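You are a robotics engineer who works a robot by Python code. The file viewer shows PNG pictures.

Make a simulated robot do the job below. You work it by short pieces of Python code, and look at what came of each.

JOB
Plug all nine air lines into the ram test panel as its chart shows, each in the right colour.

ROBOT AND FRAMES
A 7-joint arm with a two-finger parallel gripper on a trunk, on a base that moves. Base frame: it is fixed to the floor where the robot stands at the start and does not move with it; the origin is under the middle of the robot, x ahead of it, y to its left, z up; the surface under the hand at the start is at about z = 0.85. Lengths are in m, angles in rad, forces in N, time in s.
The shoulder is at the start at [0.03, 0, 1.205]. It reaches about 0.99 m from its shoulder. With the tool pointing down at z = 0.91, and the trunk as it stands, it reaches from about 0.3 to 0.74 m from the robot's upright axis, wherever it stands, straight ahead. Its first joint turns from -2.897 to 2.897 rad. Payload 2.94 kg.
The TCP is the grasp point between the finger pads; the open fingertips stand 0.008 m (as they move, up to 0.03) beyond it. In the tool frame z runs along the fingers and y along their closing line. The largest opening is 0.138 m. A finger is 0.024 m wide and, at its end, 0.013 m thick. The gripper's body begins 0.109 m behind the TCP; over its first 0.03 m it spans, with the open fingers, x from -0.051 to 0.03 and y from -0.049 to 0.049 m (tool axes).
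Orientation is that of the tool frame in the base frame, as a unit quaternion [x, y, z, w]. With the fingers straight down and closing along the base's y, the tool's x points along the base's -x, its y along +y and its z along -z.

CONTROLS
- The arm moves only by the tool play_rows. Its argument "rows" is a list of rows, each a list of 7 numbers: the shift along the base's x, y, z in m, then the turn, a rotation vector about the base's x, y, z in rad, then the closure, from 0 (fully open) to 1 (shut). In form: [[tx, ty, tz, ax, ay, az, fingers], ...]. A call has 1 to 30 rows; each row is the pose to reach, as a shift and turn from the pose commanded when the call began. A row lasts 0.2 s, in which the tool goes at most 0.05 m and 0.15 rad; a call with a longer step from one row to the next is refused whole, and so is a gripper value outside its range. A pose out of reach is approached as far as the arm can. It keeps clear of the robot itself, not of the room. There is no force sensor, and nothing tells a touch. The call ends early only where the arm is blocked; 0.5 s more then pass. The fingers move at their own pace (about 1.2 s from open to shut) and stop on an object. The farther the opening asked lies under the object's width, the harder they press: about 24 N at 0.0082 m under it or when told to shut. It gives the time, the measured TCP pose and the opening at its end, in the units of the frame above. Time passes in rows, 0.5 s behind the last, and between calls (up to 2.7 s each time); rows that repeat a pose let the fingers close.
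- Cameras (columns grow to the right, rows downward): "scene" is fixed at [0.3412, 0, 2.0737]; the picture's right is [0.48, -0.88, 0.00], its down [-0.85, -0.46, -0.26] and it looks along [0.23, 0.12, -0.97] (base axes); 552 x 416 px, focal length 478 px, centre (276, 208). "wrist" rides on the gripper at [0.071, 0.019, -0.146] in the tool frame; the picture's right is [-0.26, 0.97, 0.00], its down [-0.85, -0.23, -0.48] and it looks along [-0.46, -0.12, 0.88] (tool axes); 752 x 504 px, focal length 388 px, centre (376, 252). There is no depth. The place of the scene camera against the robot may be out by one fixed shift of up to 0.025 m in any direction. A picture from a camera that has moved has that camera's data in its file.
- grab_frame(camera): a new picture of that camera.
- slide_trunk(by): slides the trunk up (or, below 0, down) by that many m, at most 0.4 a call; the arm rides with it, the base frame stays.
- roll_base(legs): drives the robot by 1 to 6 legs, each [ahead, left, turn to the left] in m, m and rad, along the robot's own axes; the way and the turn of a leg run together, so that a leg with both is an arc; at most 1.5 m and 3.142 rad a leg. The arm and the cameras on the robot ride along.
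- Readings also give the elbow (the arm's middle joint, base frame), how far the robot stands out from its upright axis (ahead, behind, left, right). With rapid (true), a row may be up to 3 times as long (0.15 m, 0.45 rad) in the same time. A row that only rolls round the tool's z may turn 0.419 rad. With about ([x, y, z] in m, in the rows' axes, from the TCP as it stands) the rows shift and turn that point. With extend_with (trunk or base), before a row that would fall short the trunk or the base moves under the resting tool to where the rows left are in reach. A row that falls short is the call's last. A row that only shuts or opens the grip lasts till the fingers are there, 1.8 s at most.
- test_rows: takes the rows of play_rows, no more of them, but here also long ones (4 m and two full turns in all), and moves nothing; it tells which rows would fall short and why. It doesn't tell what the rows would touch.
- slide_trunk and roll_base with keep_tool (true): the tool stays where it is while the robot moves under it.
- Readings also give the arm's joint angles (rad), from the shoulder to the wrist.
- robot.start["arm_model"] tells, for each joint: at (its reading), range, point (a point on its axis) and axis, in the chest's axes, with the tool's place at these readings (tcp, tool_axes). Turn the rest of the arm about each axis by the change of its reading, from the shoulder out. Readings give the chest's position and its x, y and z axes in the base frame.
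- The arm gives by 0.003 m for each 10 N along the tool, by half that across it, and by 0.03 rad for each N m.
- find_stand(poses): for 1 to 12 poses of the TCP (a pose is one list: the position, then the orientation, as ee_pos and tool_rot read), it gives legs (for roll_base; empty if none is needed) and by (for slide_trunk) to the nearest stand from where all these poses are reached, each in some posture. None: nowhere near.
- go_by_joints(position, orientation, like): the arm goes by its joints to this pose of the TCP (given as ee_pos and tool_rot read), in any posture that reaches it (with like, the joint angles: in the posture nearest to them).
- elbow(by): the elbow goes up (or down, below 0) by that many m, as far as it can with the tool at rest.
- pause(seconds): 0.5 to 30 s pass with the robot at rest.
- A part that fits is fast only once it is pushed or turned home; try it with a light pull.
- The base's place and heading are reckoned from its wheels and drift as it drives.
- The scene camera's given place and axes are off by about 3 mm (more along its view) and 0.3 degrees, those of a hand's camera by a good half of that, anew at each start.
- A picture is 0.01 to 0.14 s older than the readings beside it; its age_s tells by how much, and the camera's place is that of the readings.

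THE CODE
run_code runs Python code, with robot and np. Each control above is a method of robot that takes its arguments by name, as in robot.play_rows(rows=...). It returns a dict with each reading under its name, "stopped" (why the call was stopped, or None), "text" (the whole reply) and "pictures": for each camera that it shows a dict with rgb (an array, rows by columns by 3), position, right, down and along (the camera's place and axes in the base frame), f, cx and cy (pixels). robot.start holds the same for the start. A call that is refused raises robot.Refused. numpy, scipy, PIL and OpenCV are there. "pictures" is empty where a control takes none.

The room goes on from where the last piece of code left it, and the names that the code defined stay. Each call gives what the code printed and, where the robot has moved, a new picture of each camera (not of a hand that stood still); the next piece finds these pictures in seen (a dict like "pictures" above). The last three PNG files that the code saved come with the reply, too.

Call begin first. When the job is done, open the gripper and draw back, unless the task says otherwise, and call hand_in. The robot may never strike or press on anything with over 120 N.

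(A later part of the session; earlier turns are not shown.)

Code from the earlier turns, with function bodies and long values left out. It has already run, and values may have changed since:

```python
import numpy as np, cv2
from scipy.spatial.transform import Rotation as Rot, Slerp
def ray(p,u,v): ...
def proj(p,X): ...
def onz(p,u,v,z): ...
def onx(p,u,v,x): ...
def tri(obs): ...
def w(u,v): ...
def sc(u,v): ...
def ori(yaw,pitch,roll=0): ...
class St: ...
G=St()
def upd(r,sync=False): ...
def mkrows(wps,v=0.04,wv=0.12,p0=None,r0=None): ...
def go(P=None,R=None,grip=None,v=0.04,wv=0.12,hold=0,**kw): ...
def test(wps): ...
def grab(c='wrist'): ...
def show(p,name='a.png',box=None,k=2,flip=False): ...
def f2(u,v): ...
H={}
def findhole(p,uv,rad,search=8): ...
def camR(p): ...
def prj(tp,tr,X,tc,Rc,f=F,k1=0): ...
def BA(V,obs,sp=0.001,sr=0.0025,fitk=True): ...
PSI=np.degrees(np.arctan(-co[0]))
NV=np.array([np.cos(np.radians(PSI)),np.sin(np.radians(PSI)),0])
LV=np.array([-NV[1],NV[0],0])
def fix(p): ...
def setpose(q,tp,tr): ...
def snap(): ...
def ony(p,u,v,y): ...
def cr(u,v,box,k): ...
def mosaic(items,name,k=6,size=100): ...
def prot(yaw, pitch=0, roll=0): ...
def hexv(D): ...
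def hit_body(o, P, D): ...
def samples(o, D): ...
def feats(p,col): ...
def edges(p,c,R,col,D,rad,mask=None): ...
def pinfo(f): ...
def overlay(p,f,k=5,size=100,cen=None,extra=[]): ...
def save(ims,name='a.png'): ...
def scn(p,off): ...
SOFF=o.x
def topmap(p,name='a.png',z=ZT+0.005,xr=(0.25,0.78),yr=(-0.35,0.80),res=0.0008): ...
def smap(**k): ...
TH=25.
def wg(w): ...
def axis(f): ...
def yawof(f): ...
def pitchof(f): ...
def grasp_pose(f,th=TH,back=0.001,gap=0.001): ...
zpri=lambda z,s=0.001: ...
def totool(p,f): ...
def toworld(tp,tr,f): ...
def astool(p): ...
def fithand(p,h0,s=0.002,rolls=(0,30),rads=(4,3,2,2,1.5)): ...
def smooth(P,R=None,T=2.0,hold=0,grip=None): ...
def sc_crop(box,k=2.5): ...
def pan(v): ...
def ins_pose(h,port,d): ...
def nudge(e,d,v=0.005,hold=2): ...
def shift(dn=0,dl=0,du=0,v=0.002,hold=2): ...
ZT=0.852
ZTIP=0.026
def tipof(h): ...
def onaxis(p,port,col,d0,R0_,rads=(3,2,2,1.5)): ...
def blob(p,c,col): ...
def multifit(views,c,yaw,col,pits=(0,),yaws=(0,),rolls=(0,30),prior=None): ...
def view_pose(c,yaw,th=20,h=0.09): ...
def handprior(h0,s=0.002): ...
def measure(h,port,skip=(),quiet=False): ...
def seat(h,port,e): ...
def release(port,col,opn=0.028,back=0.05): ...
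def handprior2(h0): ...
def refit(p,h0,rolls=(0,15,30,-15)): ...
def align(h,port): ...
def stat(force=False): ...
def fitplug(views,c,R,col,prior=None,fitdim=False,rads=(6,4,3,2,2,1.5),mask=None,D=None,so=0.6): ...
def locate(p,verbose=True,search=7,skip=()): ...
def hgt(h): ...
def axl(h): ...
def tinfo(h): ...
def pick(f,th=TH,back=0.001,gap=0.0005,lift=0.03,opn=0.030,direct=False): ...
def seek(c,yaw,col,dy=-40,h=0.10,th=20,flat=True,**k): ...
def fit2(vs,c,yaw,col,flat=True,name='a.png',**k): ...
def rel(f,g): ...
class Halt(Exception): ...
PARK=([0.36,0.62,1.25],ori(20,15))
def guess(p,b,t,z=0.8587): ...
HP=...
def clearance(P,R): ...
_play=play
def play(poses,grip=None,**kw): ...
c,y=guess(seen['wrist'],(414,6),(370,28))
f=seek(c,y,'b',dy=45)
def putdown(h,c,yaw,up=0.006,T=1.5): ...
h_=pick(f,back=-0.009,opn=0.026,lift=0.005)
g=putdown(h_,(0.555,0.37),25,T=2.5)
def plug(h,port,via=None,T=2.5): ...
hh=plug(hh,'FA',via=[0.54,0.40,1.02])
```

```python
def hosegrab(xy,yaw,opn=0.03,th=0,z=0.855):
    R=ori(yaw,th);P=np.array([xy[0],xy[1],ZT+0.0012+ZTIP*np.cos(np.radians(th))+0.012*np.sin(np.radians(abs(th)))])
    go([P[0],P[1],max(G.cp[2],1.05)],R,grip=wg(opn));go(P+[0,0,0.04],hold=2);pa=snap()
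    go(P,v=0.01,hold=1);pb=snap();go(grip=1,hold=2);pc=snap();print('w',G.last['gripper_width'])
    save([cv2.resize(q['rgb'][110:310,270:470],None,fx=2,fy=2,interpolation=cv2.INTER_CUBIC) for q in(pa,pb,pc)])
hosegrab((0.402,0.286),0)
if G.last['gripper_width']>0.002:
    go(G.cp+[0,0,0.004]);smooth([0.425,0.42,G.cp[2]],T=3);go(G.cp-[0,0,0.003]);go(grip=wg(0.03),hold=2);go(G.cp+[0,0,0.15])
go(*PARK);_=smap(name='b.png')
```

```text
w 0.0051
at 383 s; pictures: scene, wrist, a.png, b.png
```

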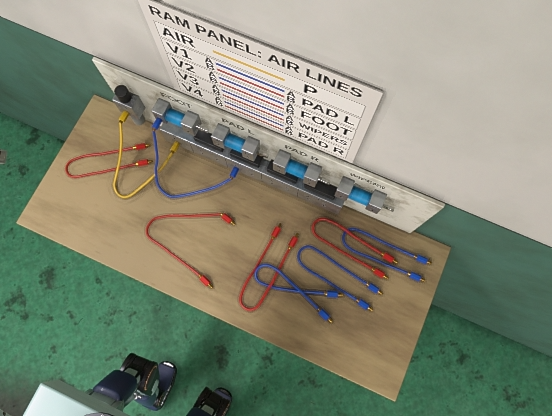

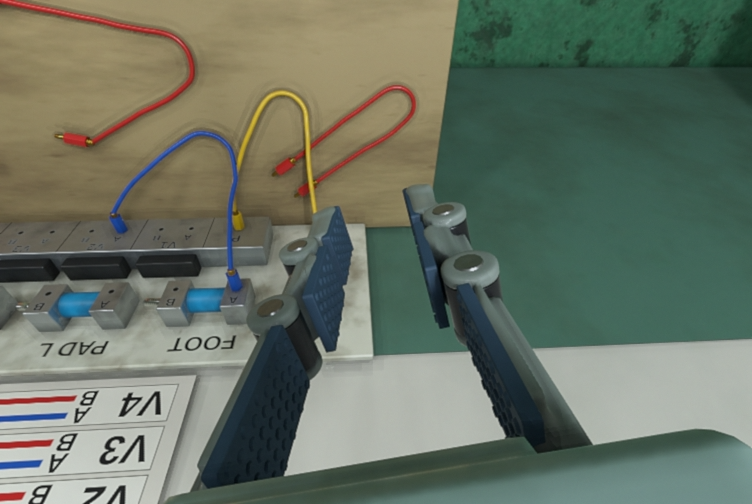

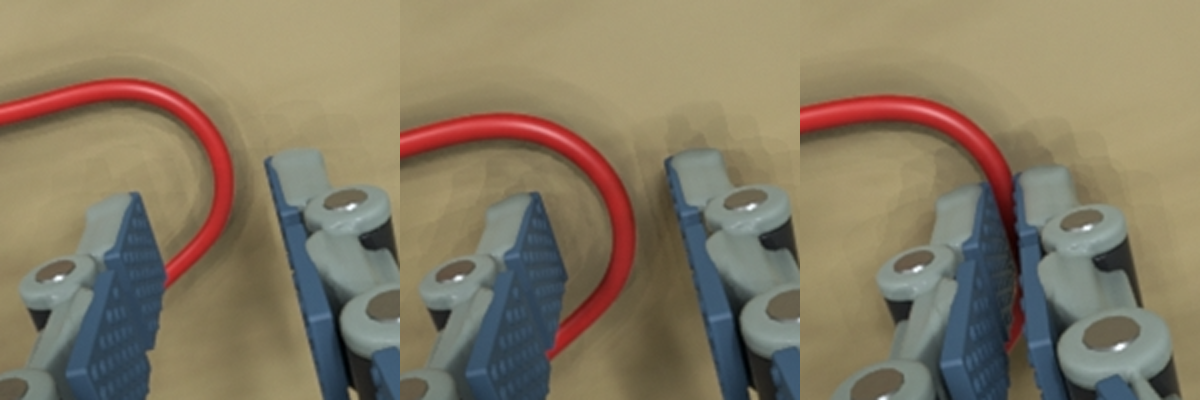

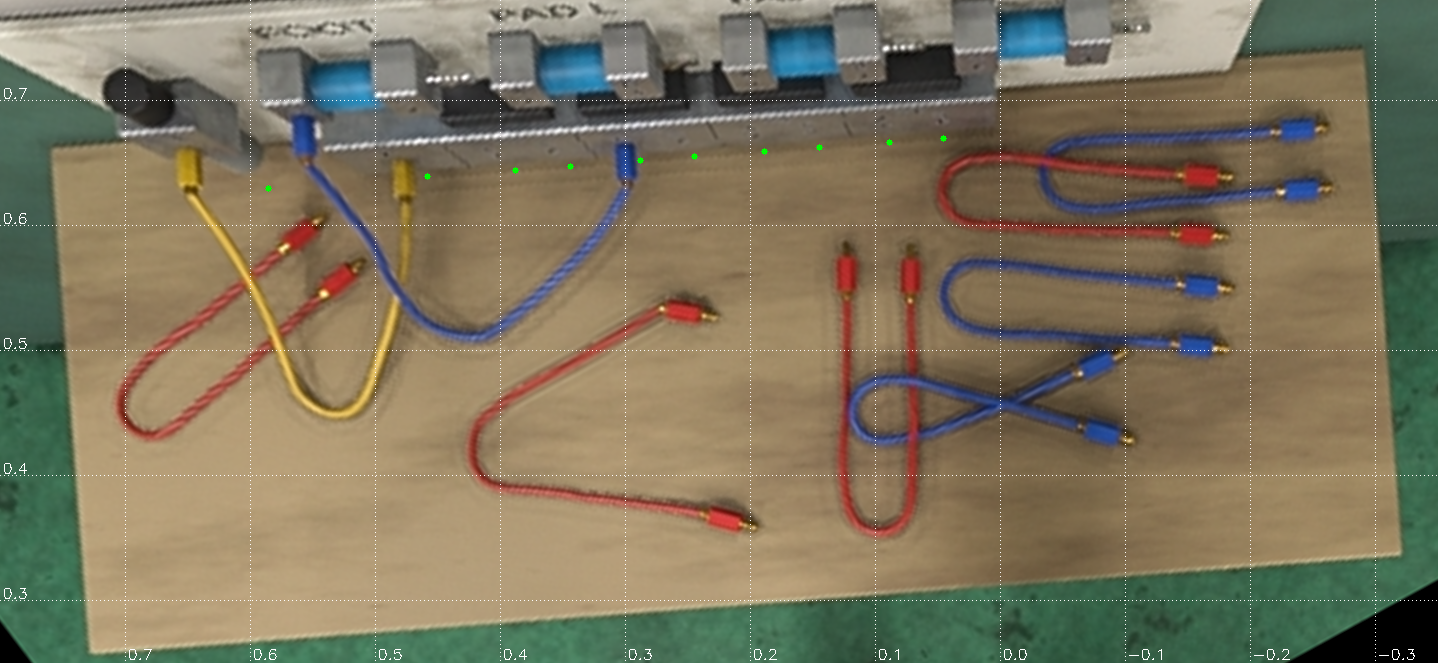

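```python
go([0.50,0.28,1.12],ori(-40,20))
f=seek([0.531,0.253,0.8587],-99,'r',dy=55)
hh=pick(f,lift=0.04);stat(True)
```

```text
c [0.5312 0.2501 0.8561] yaw -99.7 pitch 1.3 roll -5 n 166 inl 163 med 0.15 [-0.2  0.6 -0.4 -0.5] [2, 1] R 7.86
flat c [0.5308 0.2513 0.8589] yaw -99.5 pitch 0.1 roll -4 n 156 inl 154 med 0.16
near c [0.5315 0.2508 0.859 ] yaw -99.1 pitch -1.2 roll 2 n 58 inl 56 med 0.11
open c [ 0.5 -0.1 24.4] h 22.4 ax 9.8 tilt 24.8 side -0.8 inl 59/62 nh 0 dz 1.2
shut c [ 0.2 -0.1 23.8] h 21.6 ax 9.9 tilt 25.1 side 0.6 inl 42/50 w 0.016
lift c [ 0.2  0.1 23.9] h 21.7 ax 9.8 tilt 24.9 side 0.1 inl 34/39 w 0.016
pos [0.5345 0.2607 0.9195] err mm [ 0.8 -0.7 -1.1] rot err 0.2 w 0.016 q [-0.51, 1.047, -0.51, 1.311, 0.073, 1.033, 1.957]
at 395 s; pictures: scene, wrist, a.png
```

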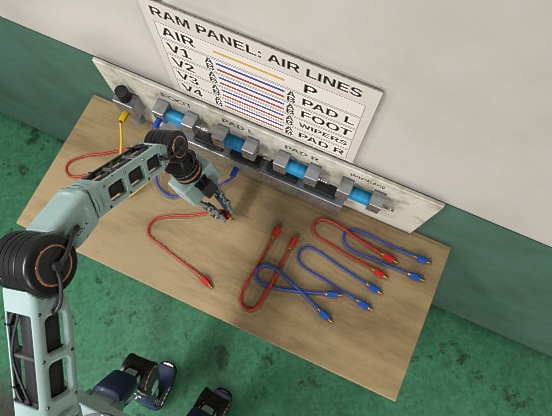

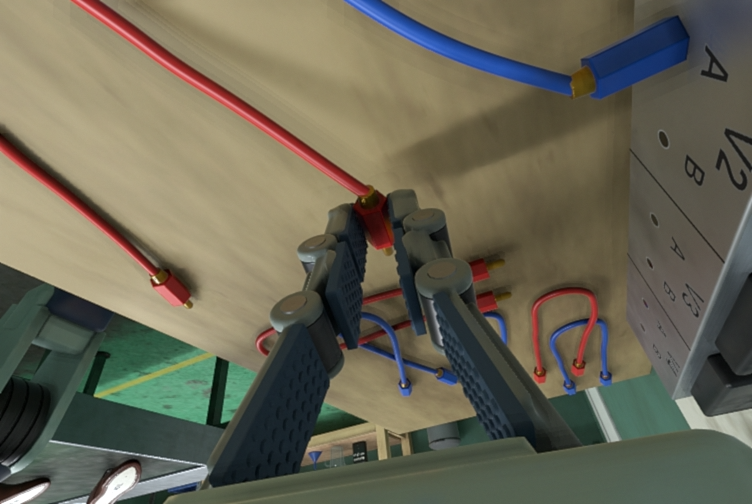

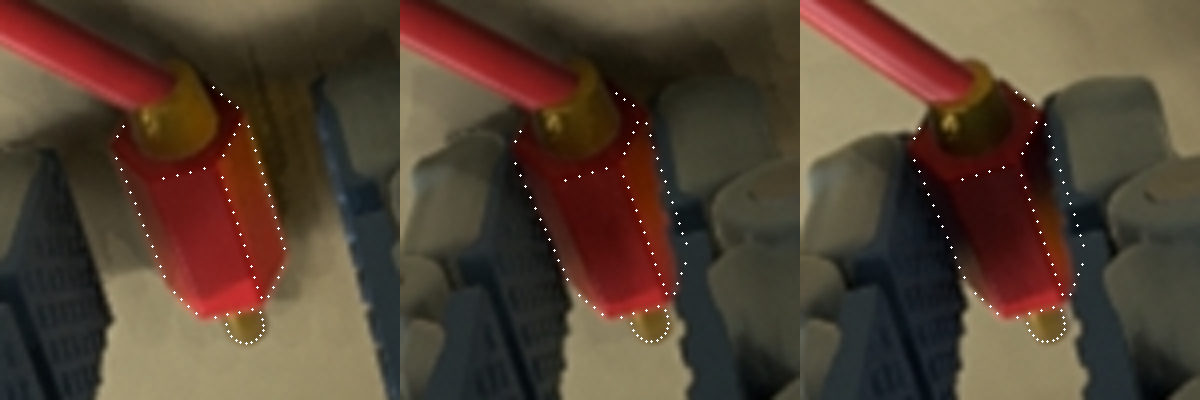

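```python
hh=plug(hh,'V2B',via=[0.54,0.235,0.945],T=3)
go([0.50,0.25,1.12],ori(4,15));go(*PARK);_=smap(name='b.png')
```

```text
V2B: tip [-18.   -0.2   0.7] yaw 0.1 pitch -0.1 nh 5 lag [-1.2  1.  -1.2]
refit c [ 0.5  0.1 24.4] h 22.4 ax 9.6 tilt 24.3 side -0.1 inl 45/47 w 0.016
V2B: tip [-4.3  0.5 -0.1] yaw -0.2 pitch 0.4 nh 6 lag [-1.2  0.3  0.3]
V2B: tip [ 3.9  0.  -0.3] yaw -0.2 pitch 0.3 nh 6 lag [ 1.5  0.8 -0.3]
V2B: tip [12.3  0.  -0.3] yaw -0.2 pitch -0.1 nh 6 lag [ 4.4  0.6 -1.1]
V2B: tip [13.6 -0.  -0.3] yaw -0.3 pitch -0.4 nh 6 lag [ 6.7 -0.  -2. ]
V2B: tip [13.6 -0.  -0.4] yaw -0.3 pitch -0.6 nh 6 lag [ 8.6  0.  -2.1]
V2B: tip [13.5 -0.  -0.2] yaw -0.1 pitch 0.4 nh 6 lag [-2.3  0.2 -1.6]
V2B body centre from face -13.6 (flush = -13) inl 61 nh 9
at 418 s; pictures: scene, wrist, a.png, b.png
```

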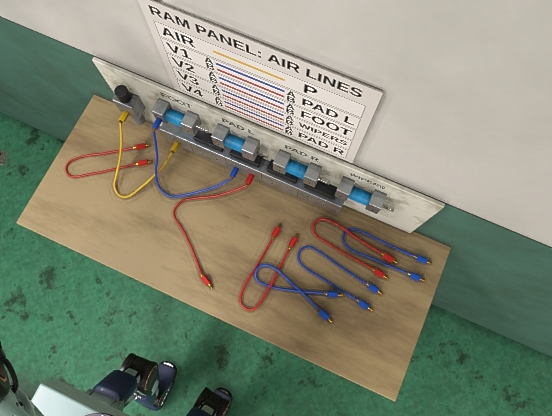

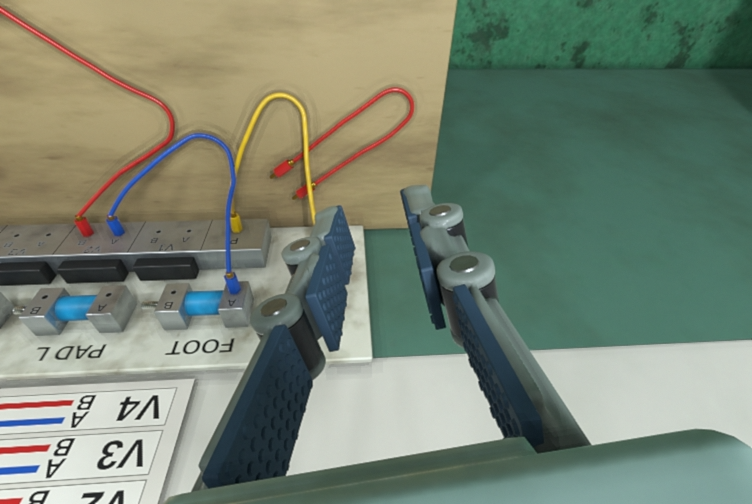

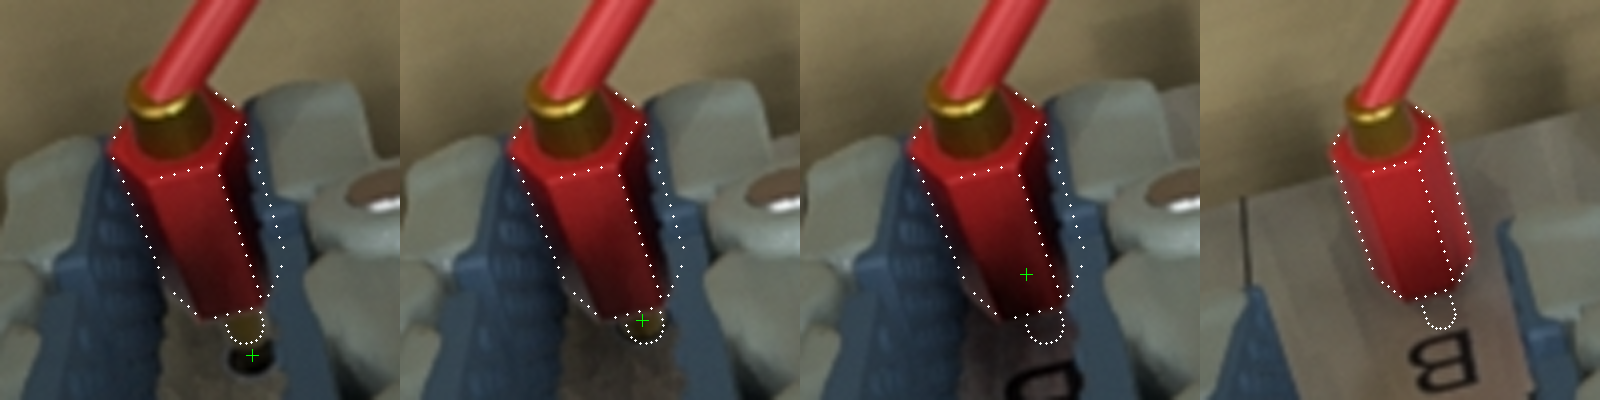

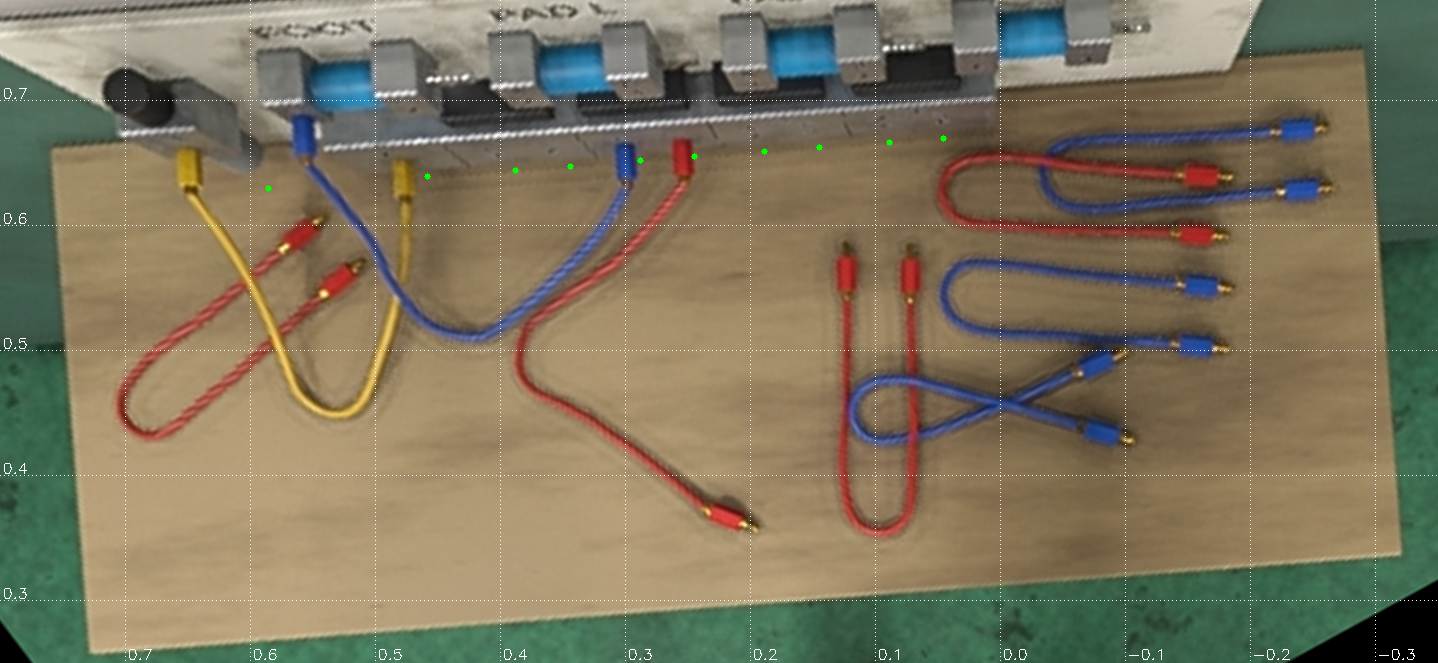

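```python
def repush(port,col,roll=0):
    R=ori(PSI,25);cP=H[port]-0.013*NV;P=cP-0.005*NV-R.apply([0,0,0.021])
    go(P+R.apply([0,0,-0.05]),R,grip=wg(0.028),hold=2)
    p=locate(snap(),verbose=False);f0=max([onaxis(p,port,col,-0.0133,prot(PSI,0,roll+r_)) for r_ in(0,30)],key=lambda t:t[0]['inl']);print('before',round(f0[1]*1000,1),f0[0]['inl'])
    go(P+(G.cp-p['tp']),R,v=0.01,hold=2);go(grip=1,hold=2)
    p=locate(snap(),verbose=False);a0=pan(p['tp']-H[port])
    shift(dn=0.008);shift(dn=-0.008,v=0.004);p=locate(snap(),verbose=False);print('advance mm',((pan(p['tp']-H[port])-a0)*1000).round(2),p['nh'])
    G.wv=f0[0];G.ims=[];release(port,col)
go([0.52,0.25,1.12],ori(4,25));repush('V2B','r')
```

```text
before -13.6 59
advance mm [0.23 0.12 0.22] 6
V2B body centre from face -13.2 (flush = -13) inl 53 nh 9
at 430 s; pictures: scene, wrist, a.png
```

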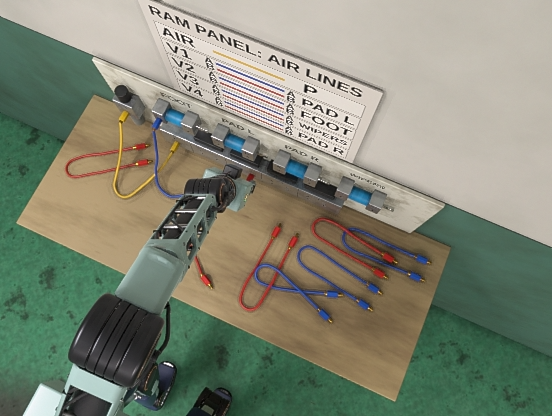

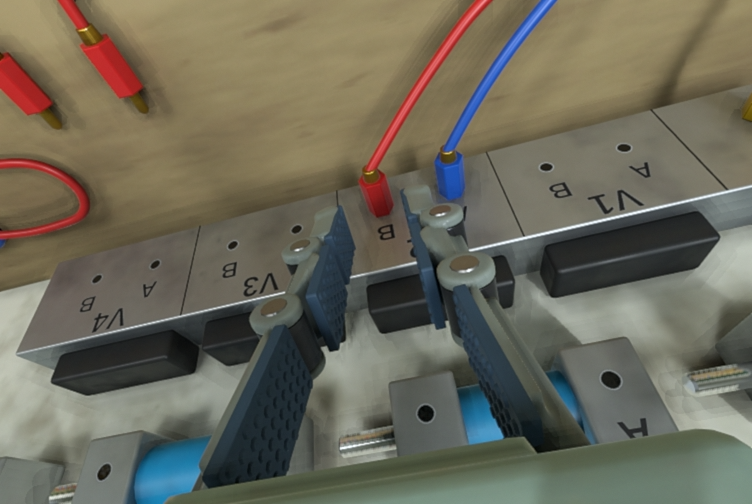

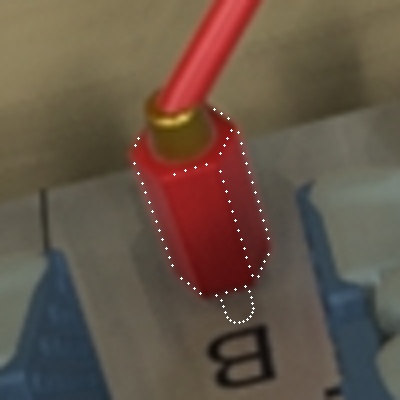

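```python
go([0.50,0.27,1.12],ori(4,20));go([0.42,0.60,1.12],ori(20,5))
hosegrab((0.438,0.692),40)
if G.last['gripper_width']>0.002:
    go(G.cp+[0,0,0.004]);smooth([0.375,0.73,G.cp[2]],ori(48,0),T=2);smooth([0.305,0.715,G.cp[2]],ori(65,0),T=2);go(G.cp-[0,0,0.003]);go(grip=wg(0.03),hold=2);go(G.cp+[0,0,0.15])
go([0.42,0.60,1.08],ori(-10,5),hold=2);Wm=snap()
```

```text
w 0.0047
at 451 s; pictures: scene, wrist, a.png
```

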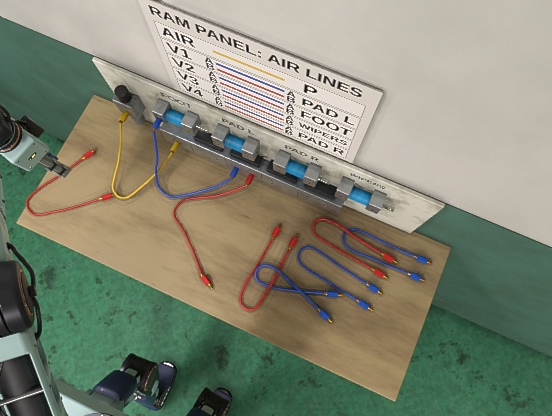

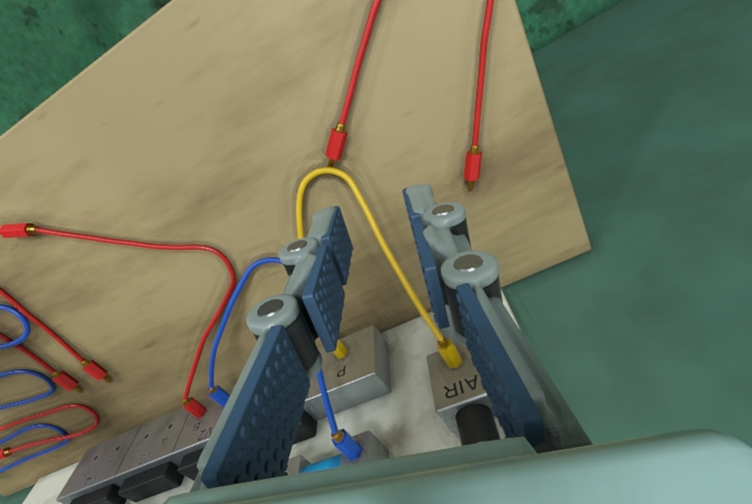

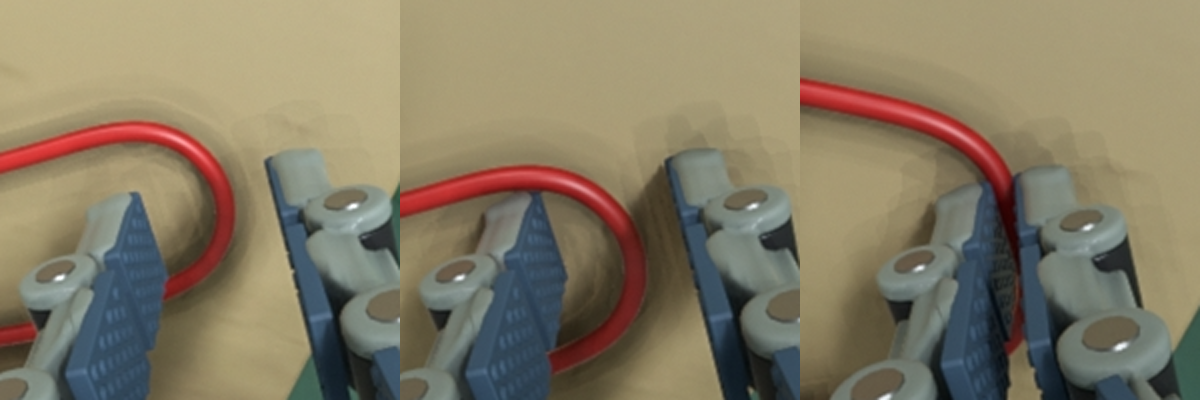

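```python
import functools
_pick=pick
pick=functools.partial(_pick,back=0.0025)
c,y=guess(Wm,(473,166),(470,190))
f=seek(c,y,'r',dy=45,h=0.13)
hh=pick(f,lift=0.04)
bx=(0,120,240,310)
if hh is not None:
    smooth([0.42,0.62,1.10],ori(4,25),T=3);smooth([0.37,0.56,1.35],T=3.5,hold=6);stat(True)
```

```text
guess [0.5078 0.6712 0.8587] -24
c [0.5075 0.6699 0.8574] yaw -23.2 pitch -0.1 roll -1 n 164 inl 164 med 0.09 [ 0.1 -0.6  0.3  0.5] [0, 0] R 7.78
flat c [0.5068 0.6701 0.8588] yaw -23.2 pitch -0.6 roll -1 n 163 inl 163 med 0.08
near c [0.5051 0.6699 0.8589] yaw -23.7 pitch -1.5 roll 0 n 70 inl 64 med 0.31
open c [-0.9  0.7 26.1] h 21.6 ax 14.7 tilt 32.3 side -2.3 inl 41/55 nh 0 dz 1.1
shut c [-1.2 -1.  25.5] h 21.1 ax 14.4 tilt 31.7 side -2.8 inl 37/48 w 0.0158
lift c [-0.9 -0.8 25.9] h 21.6 ax 14.3 tilt 31.3 side -1.8 inl 23/39 w 0.0158
pos [0.371  0.5601 1.3511] err mm [1.  0.1 1.1] rot err 0.1 w 0.0158 q [-0.515, 0.209, 0.382, 1.339, -0.424, 1.339, 0.93]
at 471 s; pictures: scene, wrist, a.png
```

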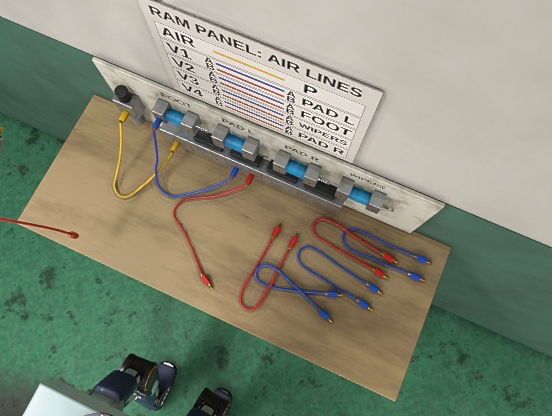

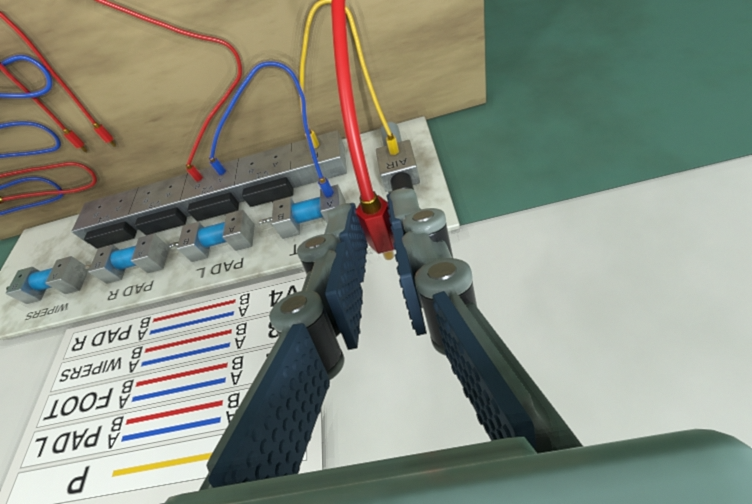

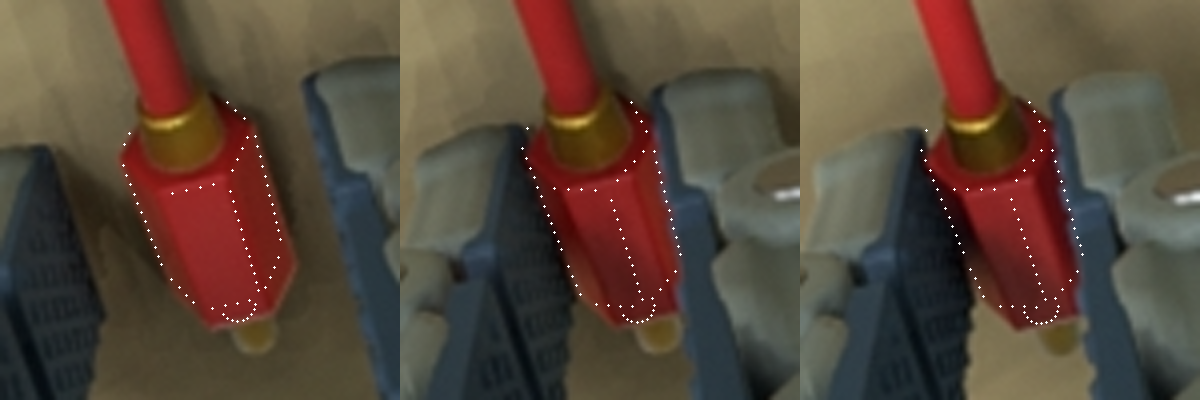

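```python
def mkh(hg,ax,tilt,col,roll=0):
    t=np.radians(tilt);a=np.array([-np.cos(t),0,np.sin(t)]);n=np.array([np.sin(t),0,np.cos(t)])
    R=Rot.from_matrix(np.array([a,[0,1,0],np.cross(a,[0,1,0])]).T)*Rot.from_euler('x',roll,degrees=True)
    return dict(c=a*ax+n*hg,R=R,col=col)
def hardfit(p,col,hg=0.0225,tilt=25,rolls=(0,),axs=(0.009,0.011,0.013,0.015,0.017)):
    q=astool(p);best=None;t=np.radians(tilt);n=np.array([np.sin(t),0,np.cos(t)])
    pr=lambda c,R_:np.r_[(c@n-hg)/0.0001,c[1]/0.0005,R_.apply([1,0,0])[1]/0.01,R_.apply([1,0,0])@n/0.01]
    for ax in axs:
        for ro in rolls:
            h0=mkh(hg,ax,tilt,col,ro);f=fitplug([q],h0['c'],h0['R'],col,prior=pr,rads=(3,2,1.5))
            if best is None or f['inl']>best['inl']: best=f
    best['q']=q;return best
p=snap();hh=hardfit(p,'r',tilt=24);print(tinfo(hh));save([overlay(hh['q'],hh,k=4)])
def pick(f,th=TH,back=0.0025,gap=0.0005,lift=0.03,opn=0.030,direct=False):
    col=f['col'];z0=f['c'][2];pz=axis(f)[2]
    zp=lambda c,R_:np.array([(c[2]-z0)/0.0002,(R_.apply([1,0,0])[2]-pz)/0.01])
    def ms(p,g):
        return max([fitplug([p],g['c']+t*axis(g),g['R'],col,prior=zp,rads=(4,3,2,1.5)) for t in(0,-0.0025,0.0025)],key=lambda f_:f_['inl'])
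    P,R=grasp_pose(f,th,back,gap)
    if abs(G.grip-wg(opn))>0.01: go(grip=wg(opn),hold=1)
    g=f;corr=0
    if not direct:
        go(P+R.apply([0,0,-0.02]),R,v=0.025,hold=3);p=locate(snap(),verbose=False)
        g=ms(p,f);print('near',pinfo(g))
        if g['inl']<30 or np.linalg.norm(g['c']-f['c'])>0.008: save([overlay(p,g)]);raise Halt('bad near fit')
        P,R=grasp_pose(g,th,back,gap);corr=np.clip(G.cp-p['tp'],-0.002,0.002)*[0.6,0.6,0.3]
    want=R.inv().apply(g['c']-P)
    go(P+corr,R,v=0.006,hold=2)
    for it in range(3):
        p1=locate(snap(),verbose=False)
        zt=0.5*(p1['tp'][2]+G.cp[2]+0.0007) if p1['nh']<3 else p1['tp'][2]
        p1=setpose(p1,np.r_[p1['tp'][:2],zt],p1['tr'])
        g=ms(p1,g);h0=totool(p1,g);dz=(G.pos-G.cp)[2];print('open',tinfo(h0),'nh',p1['nh'],'dz',round(dz*1000,1))
        if dz>0.004 or g['inl']<25: save([overlay(p1,g)]);raise Halt('finger rests on something, or bad fit')
        d=R.apply(h0['c']-want)*[1,1,0]
        if np.linalg.norm(d)<0.0016 or it==2: break
        Q=G.cp.copy();play([(Q+[0,0,0.002],R),(Q+d+[0,0,0.002],R),(Q+d,R),(Q+d,R),(Q+d,R)])
    go(grip=1.0,hold=2);p2=snap();h1=refit(p2,dict(h0,c=h0['c']*[1,0,1]));print('shut',tinfo(h1),'w',G.last['gripper_width'])
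    go(G.cp+[0,0,lift],v=0.012,hold=1);p3=snap();h2=refit(p3,h1,rolls=(0,));print('lift',tinfo(h2),'w',G.last['gripper_width'])
    save([overlay(p1,g,k=4),overlay(h1['q'],h1,k=4),overlay(h2['q'],h2,k=4)]);h2['h0']=h0;h2['h1']=h1
    if not 0.012<G.last['gripper_width']<0.0175: raise Halt('grip width')
    return h2
S=scn(grab('scene'),SOFF);print(onz(S,74,235,0.90))
```

```text
c [-2.9  0.  25.9] h 22.5 ax 13.2 tilt 24.1 side -0.2 inl 49/55
[0.3041 0.5531 0.9   ]
at 473 s; pictures: a.png
```

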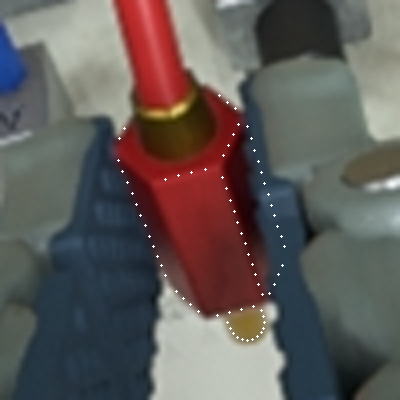

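```python
bx=(60,120,280,310);ims=[]
smooth([0.46,0.45,1.35],T=3.5,hold=12);ims.append(sc_crop(bx,2.4))
smooth([0.46,0.44,1.27],T=1.5)
smooth([0.45,0.34,1.16],T=2.5);ims.append(sc_crop(bx,2.4))
P,R=ins_pose(hh,'V1B',-0.03)
smooth(P+[-0.02,0,0.09],R,T=2.5,hold=1);smooth(P+[0,0,0.02],R,T=1.5,hold=1);ims.append(sc_crop(bx,2.4))
save(ims,'b.png')
hh,e=align(hh,'V1B');save(G.ims)
```

```text
V1B: tip [-17.3   0.6   0.2] yaw 0.1 pitch 0.1 nh 3 lag [ 0.1 -0.7 -0.7]
refit c [-2.9  0.  26. ] h 22.6 ax 13.0 tilt 23.6 side 0.0 inl 45/50 w 0.0158
V1B: tip [-5.6 -1.2  0.4] yaw 0.4 pitch 0.5 nh 3 lag [-0.3  1.3 -0.8]
V1B: tip [-3.7 -0.3  0.2] yaw 0.3 pitch 0.6 nh 3 lag [-0.4  0.5 -1.2]
at 493 s; pictures: scene, wrist, b.png, a.png
```

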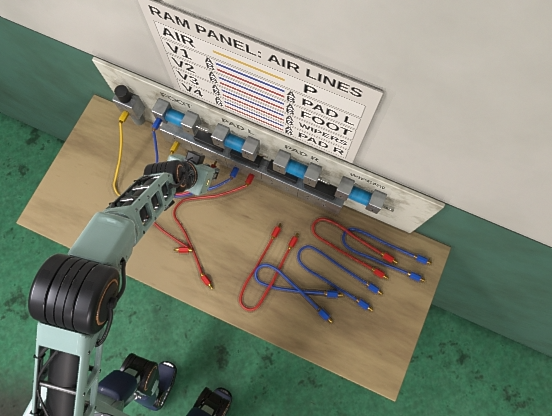

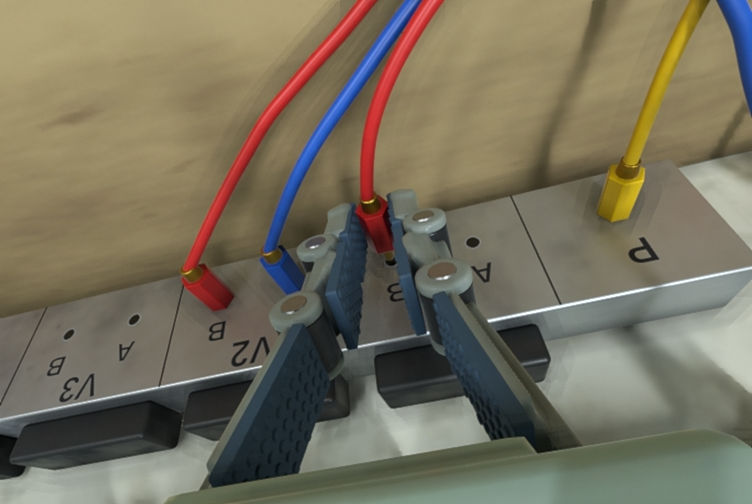

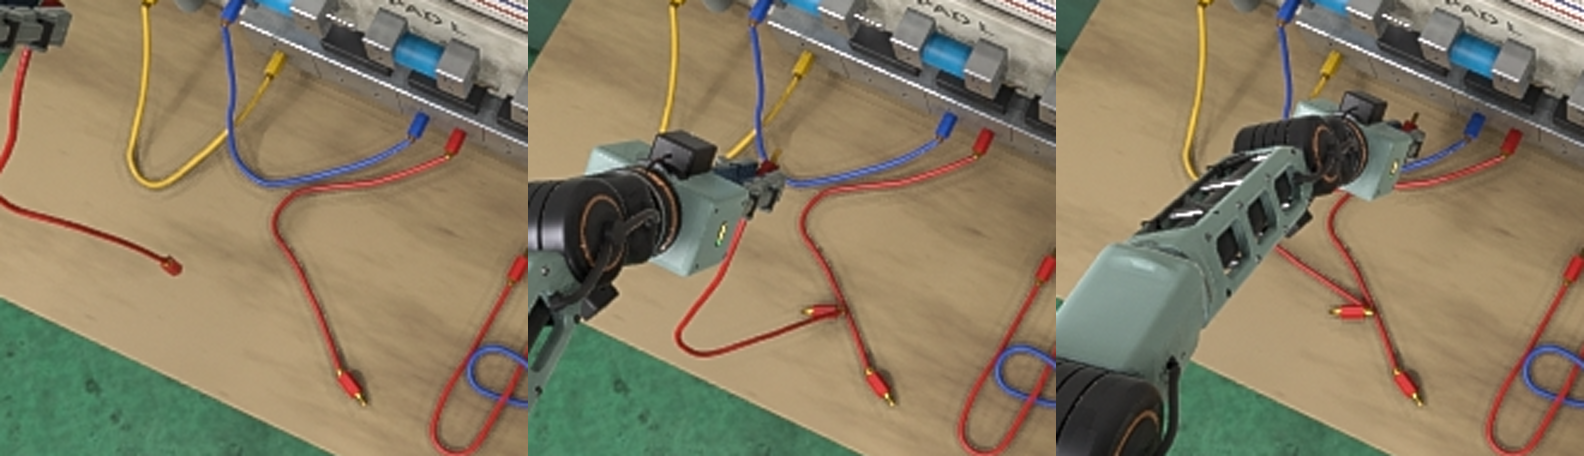

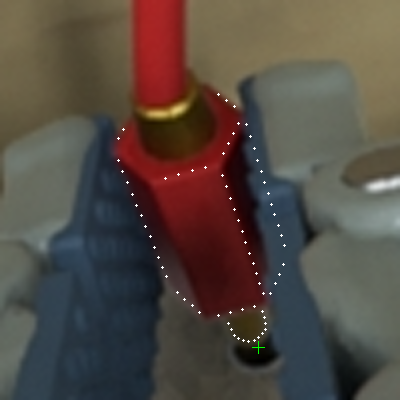

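```python
if seat(hh,'V1B',e): release('V1B','r')
go([0.50,0.34,1.12],ori(4,15));go([0.44,0.38,1.08],ori(4,-5),hold=2);Wm=locate(snap());show(Wm,'c.png',flip=True,k=1.5);go(*PARK);_=smap(name='b.png',yr=(0.0,0.7),res=0.0007)
```

```text
V1B: tip [ 3.6  0.4 -0.7] yaw 0.3 pitch 0.4 nh 3 lag [ 2.   0.8 -1.5]
V1B: tip [12.   0.4 -0.7] yaw 0.2 pitch -0.1 nh 3 lag [ 4.2  0.1 -1.1]
V1B: tip [13.6  0.3 -0.6] yaw 0.3 pitch -0.2 nh 3 lag [ 6.6 -0.1 -1.1]
V1B: tip [13.8  0.3 -0.9] yaw 0.3 pitch -0.6 nh 3 lag [ 8.4 -0.1 -1.1]
V1B: tip [13.6  0.3 -0.6] yaw 0.2 pitch 0.6 nh 3 lag [-2.2 -0.  -0.6]
V1B body centre from face -13.5 (flush = -13) inl 43 nh 6
at 507 s; pictures: scene, wrist, a.png, c.png, b.png
```

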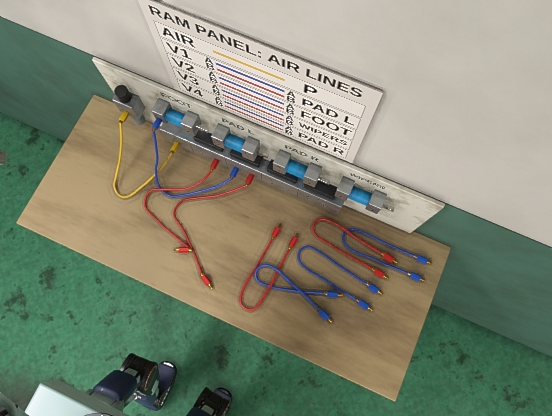

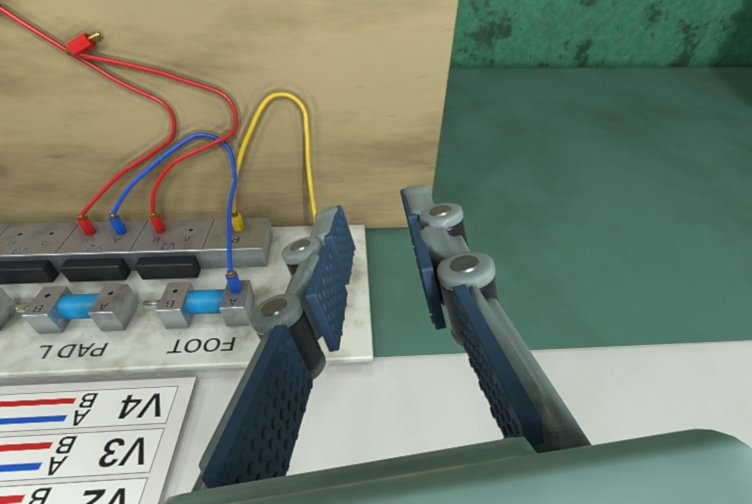

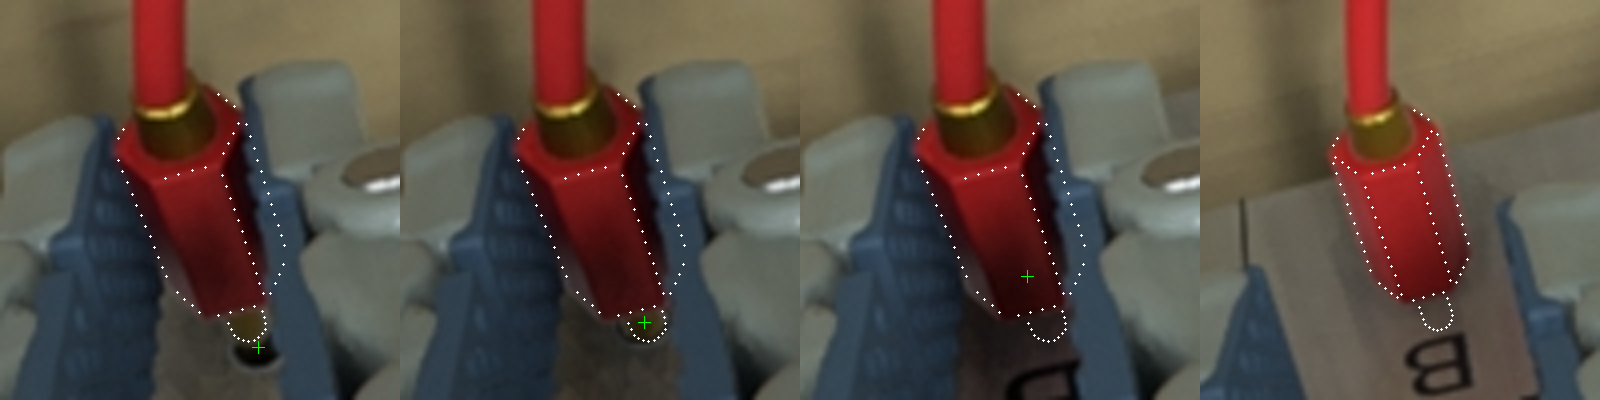

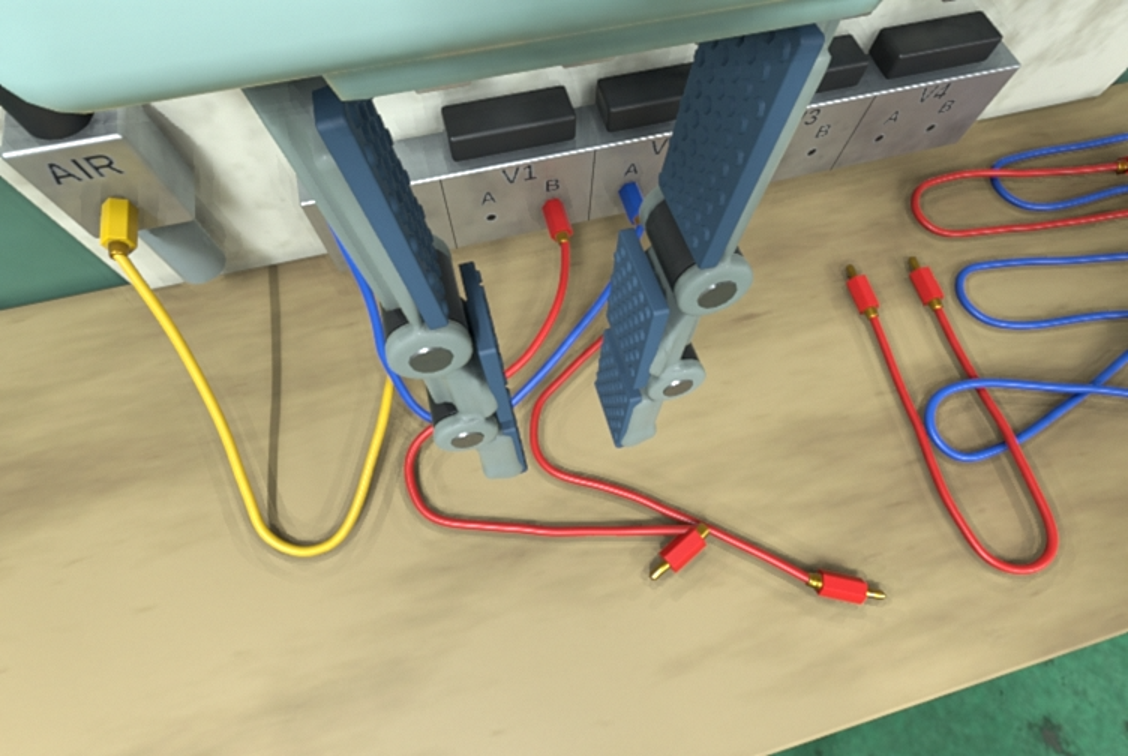

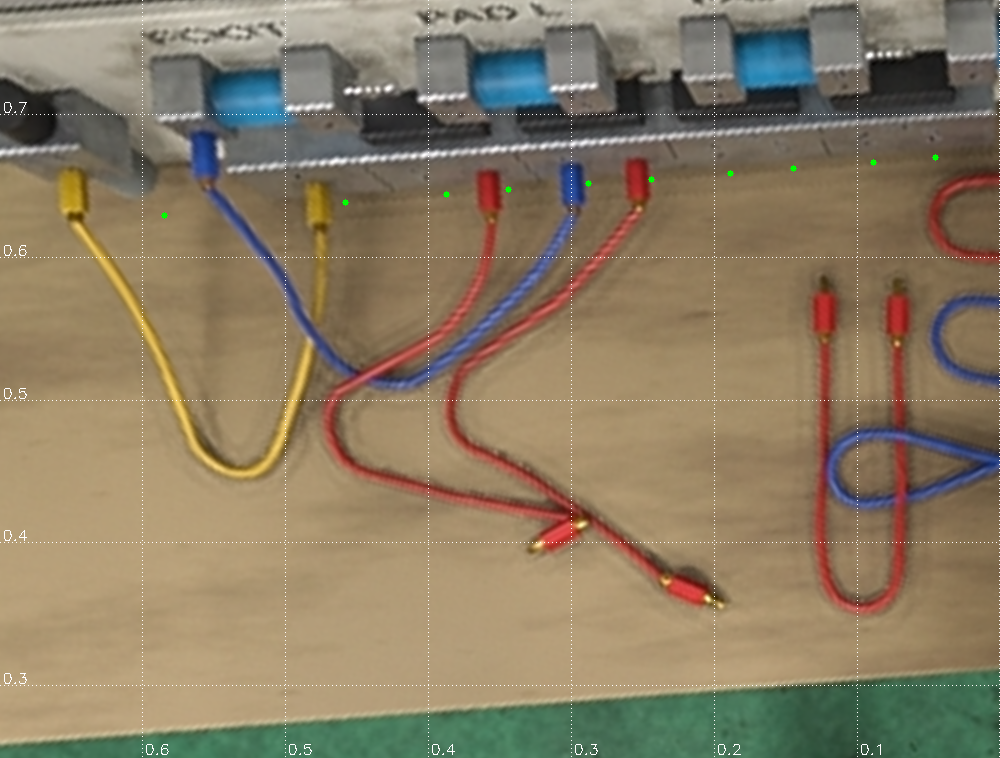

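```python
go([0.42,0.45,1.12],ori(50,5))
hosegrab((0.432,0.378),78,opn=0.024)
if G.last['gripper_width']>0.002:
    go(G.cp+[0,0,0.004]);smooth([0.385,0.465,G.cp[2]],ori(80,0),T=2.5);go(G.cp-[0,0,0.003]);go(grip=wg(0.03),hold=2);go(G.cp+[0,0,0.15])
go([0.42,0.38,1.08],ori(0,-5),hold=2);Wm=snap()
```

```text
w 0.0048
at 524 s; pictures: scene, wrist, a.png
```

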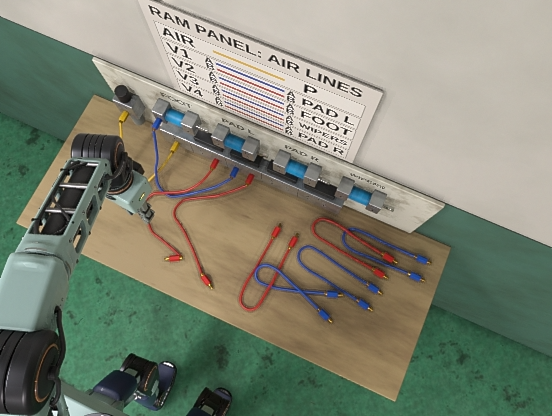

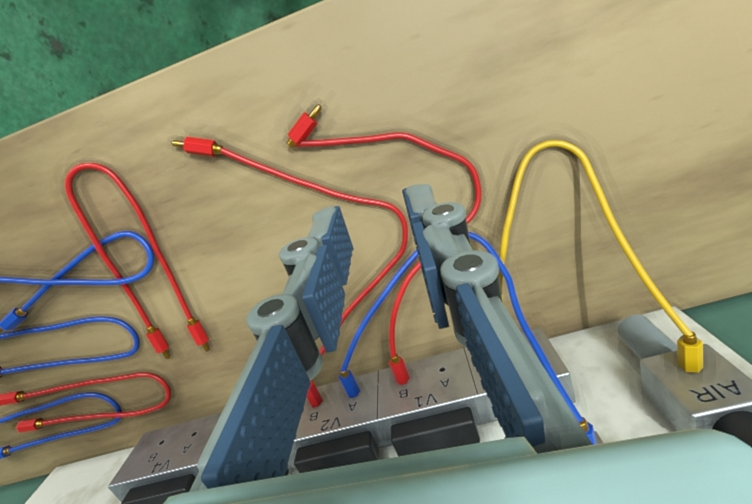

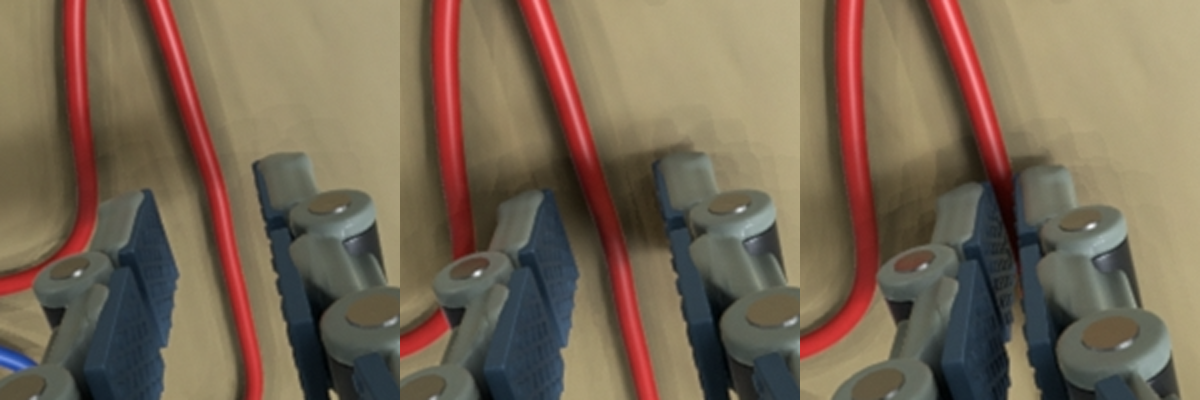

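```python
c,y=guess(Wm,(303,128),(319,106))
go([0.42,0.36,1.08],ori(70,10))
f=seek(c,y,'r',dy=-50);stat(True)
```

```text
guess [0.3791 0.3181 0.8587] 125
c [0.3779 0.3164 0.8594] yaw 124.0 pitch 1.4 roll 1 n 162 inl 161 med 0.16 [-0.1 -0.2 -0.   0.2] [1, 0] R 7.61
flat c [0.3781 0.3167 0.8587] yaw 123.7 pitch -0.7 roll 0 n 160 inl 155 med 0.16
pos [0.3806 0.3394 0.9589] err mm [ 0.3 -0.2  0.2] rot err 0.4 w 0.0301 q [0.548, 0.778, 0.796, 1.918, -0.298, 0.794, -1.759]
at 531 s; pictures: scene, wrist, a.png
```

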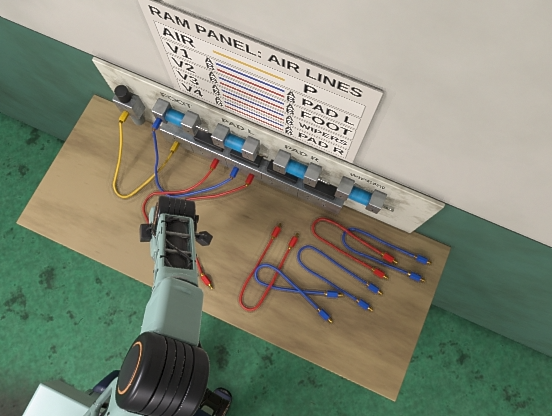

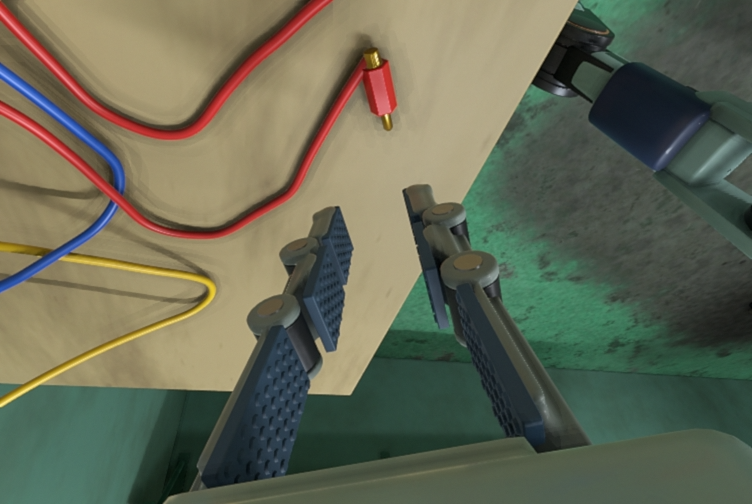

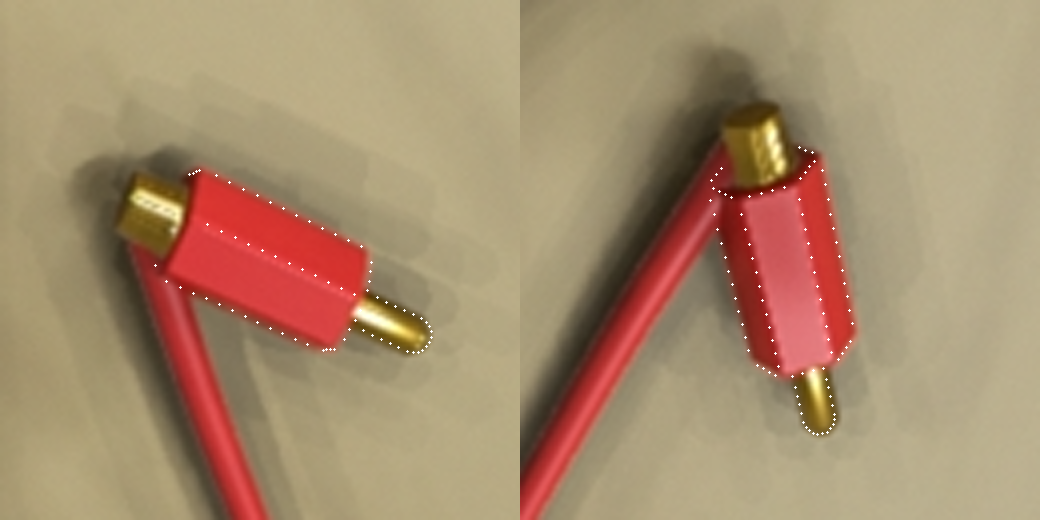

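```python
def pinturn(f,flip,turn,newcollar,T=4,opn=0.018):
    a=axis(f)*[1,1,0];y0=yawof(f);ty=(y0+(180 if flip else 0)+180)%360-180
    z=ZT+0.0012+ZTIP;P=f['c']+0.0275*a;P[2]=z;col0=f['c']-0.019*a
    y_now=G.cr.apply([-1,0,0]);y_now=np.degrees(np.arctan2(y_now[1],y_now[0]))
    go([P[0],P[1],z+0.10],ori(y_now,0),grip=wg(opn));go(R=ori((y_now+ty)/2,0));go(R=ori(ty,0));go(P+[0,0,0.02],hold=2);pa=snap()
    go(P,v=0.006,hold=1);go(grip=1,hold=2);pb=snap();w_=G.last['gripper_width'];print('w',w_)
    if w_<0.003: raise Halt('missed pin')
    n=int(T/0.2);ps=[]
    for t in (1-np.cos(np.pi*np.arange(1,n+1)/n))/2:
        cc=col0[:2]+(np.array(newcollar)-col0[:2])*t;yy=np.radians(y0+turn*t)
        ps.append((np.r_[cc+0.0465*np.array([np.cos(yy),np.sin(yy)]),z+0.002],ori(ty+turn*t,0)))
    play(ps+[(ps[-1][0]-[0,0,0.002],ps[-1][1])]*2);pc=snap();go(grip=wg(opn),hold=2);go(G.cp+[0,0,0.10],v=0.025,hold=1)
    save([cv2.resize(q['rgb'][90:330,250:490],None,fx=1.7,fy=1.7,interpolation=cv2.INTER_CUBIC) for q in(pa,pb,pc)],'b.png')
    yy=np.radians(y0+turn);return np.r_[np.array(newcollar)+0.019*np.array([np.cos(yy),np.sin(yy)]),0.8587],(y0+turn+180)%360-180
c,y=pinturn(f,True,125,(0.365,0.325),T=5)
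go([0.38,0.32,1.05],ori(0,5));f=seek(c,y,'r',dy=55)
```

```text
w 0.0063
c [0.3581 0.3054 0.8553] yaw -115.9 pitch 5.1 roll 0 n 156 inl 149 med 0.21 [-0.2  0.7 -0.5 -0.6] [1, 0] R 7.8
at 556 s; pictures: scene, wrist, b.png, a.png
```

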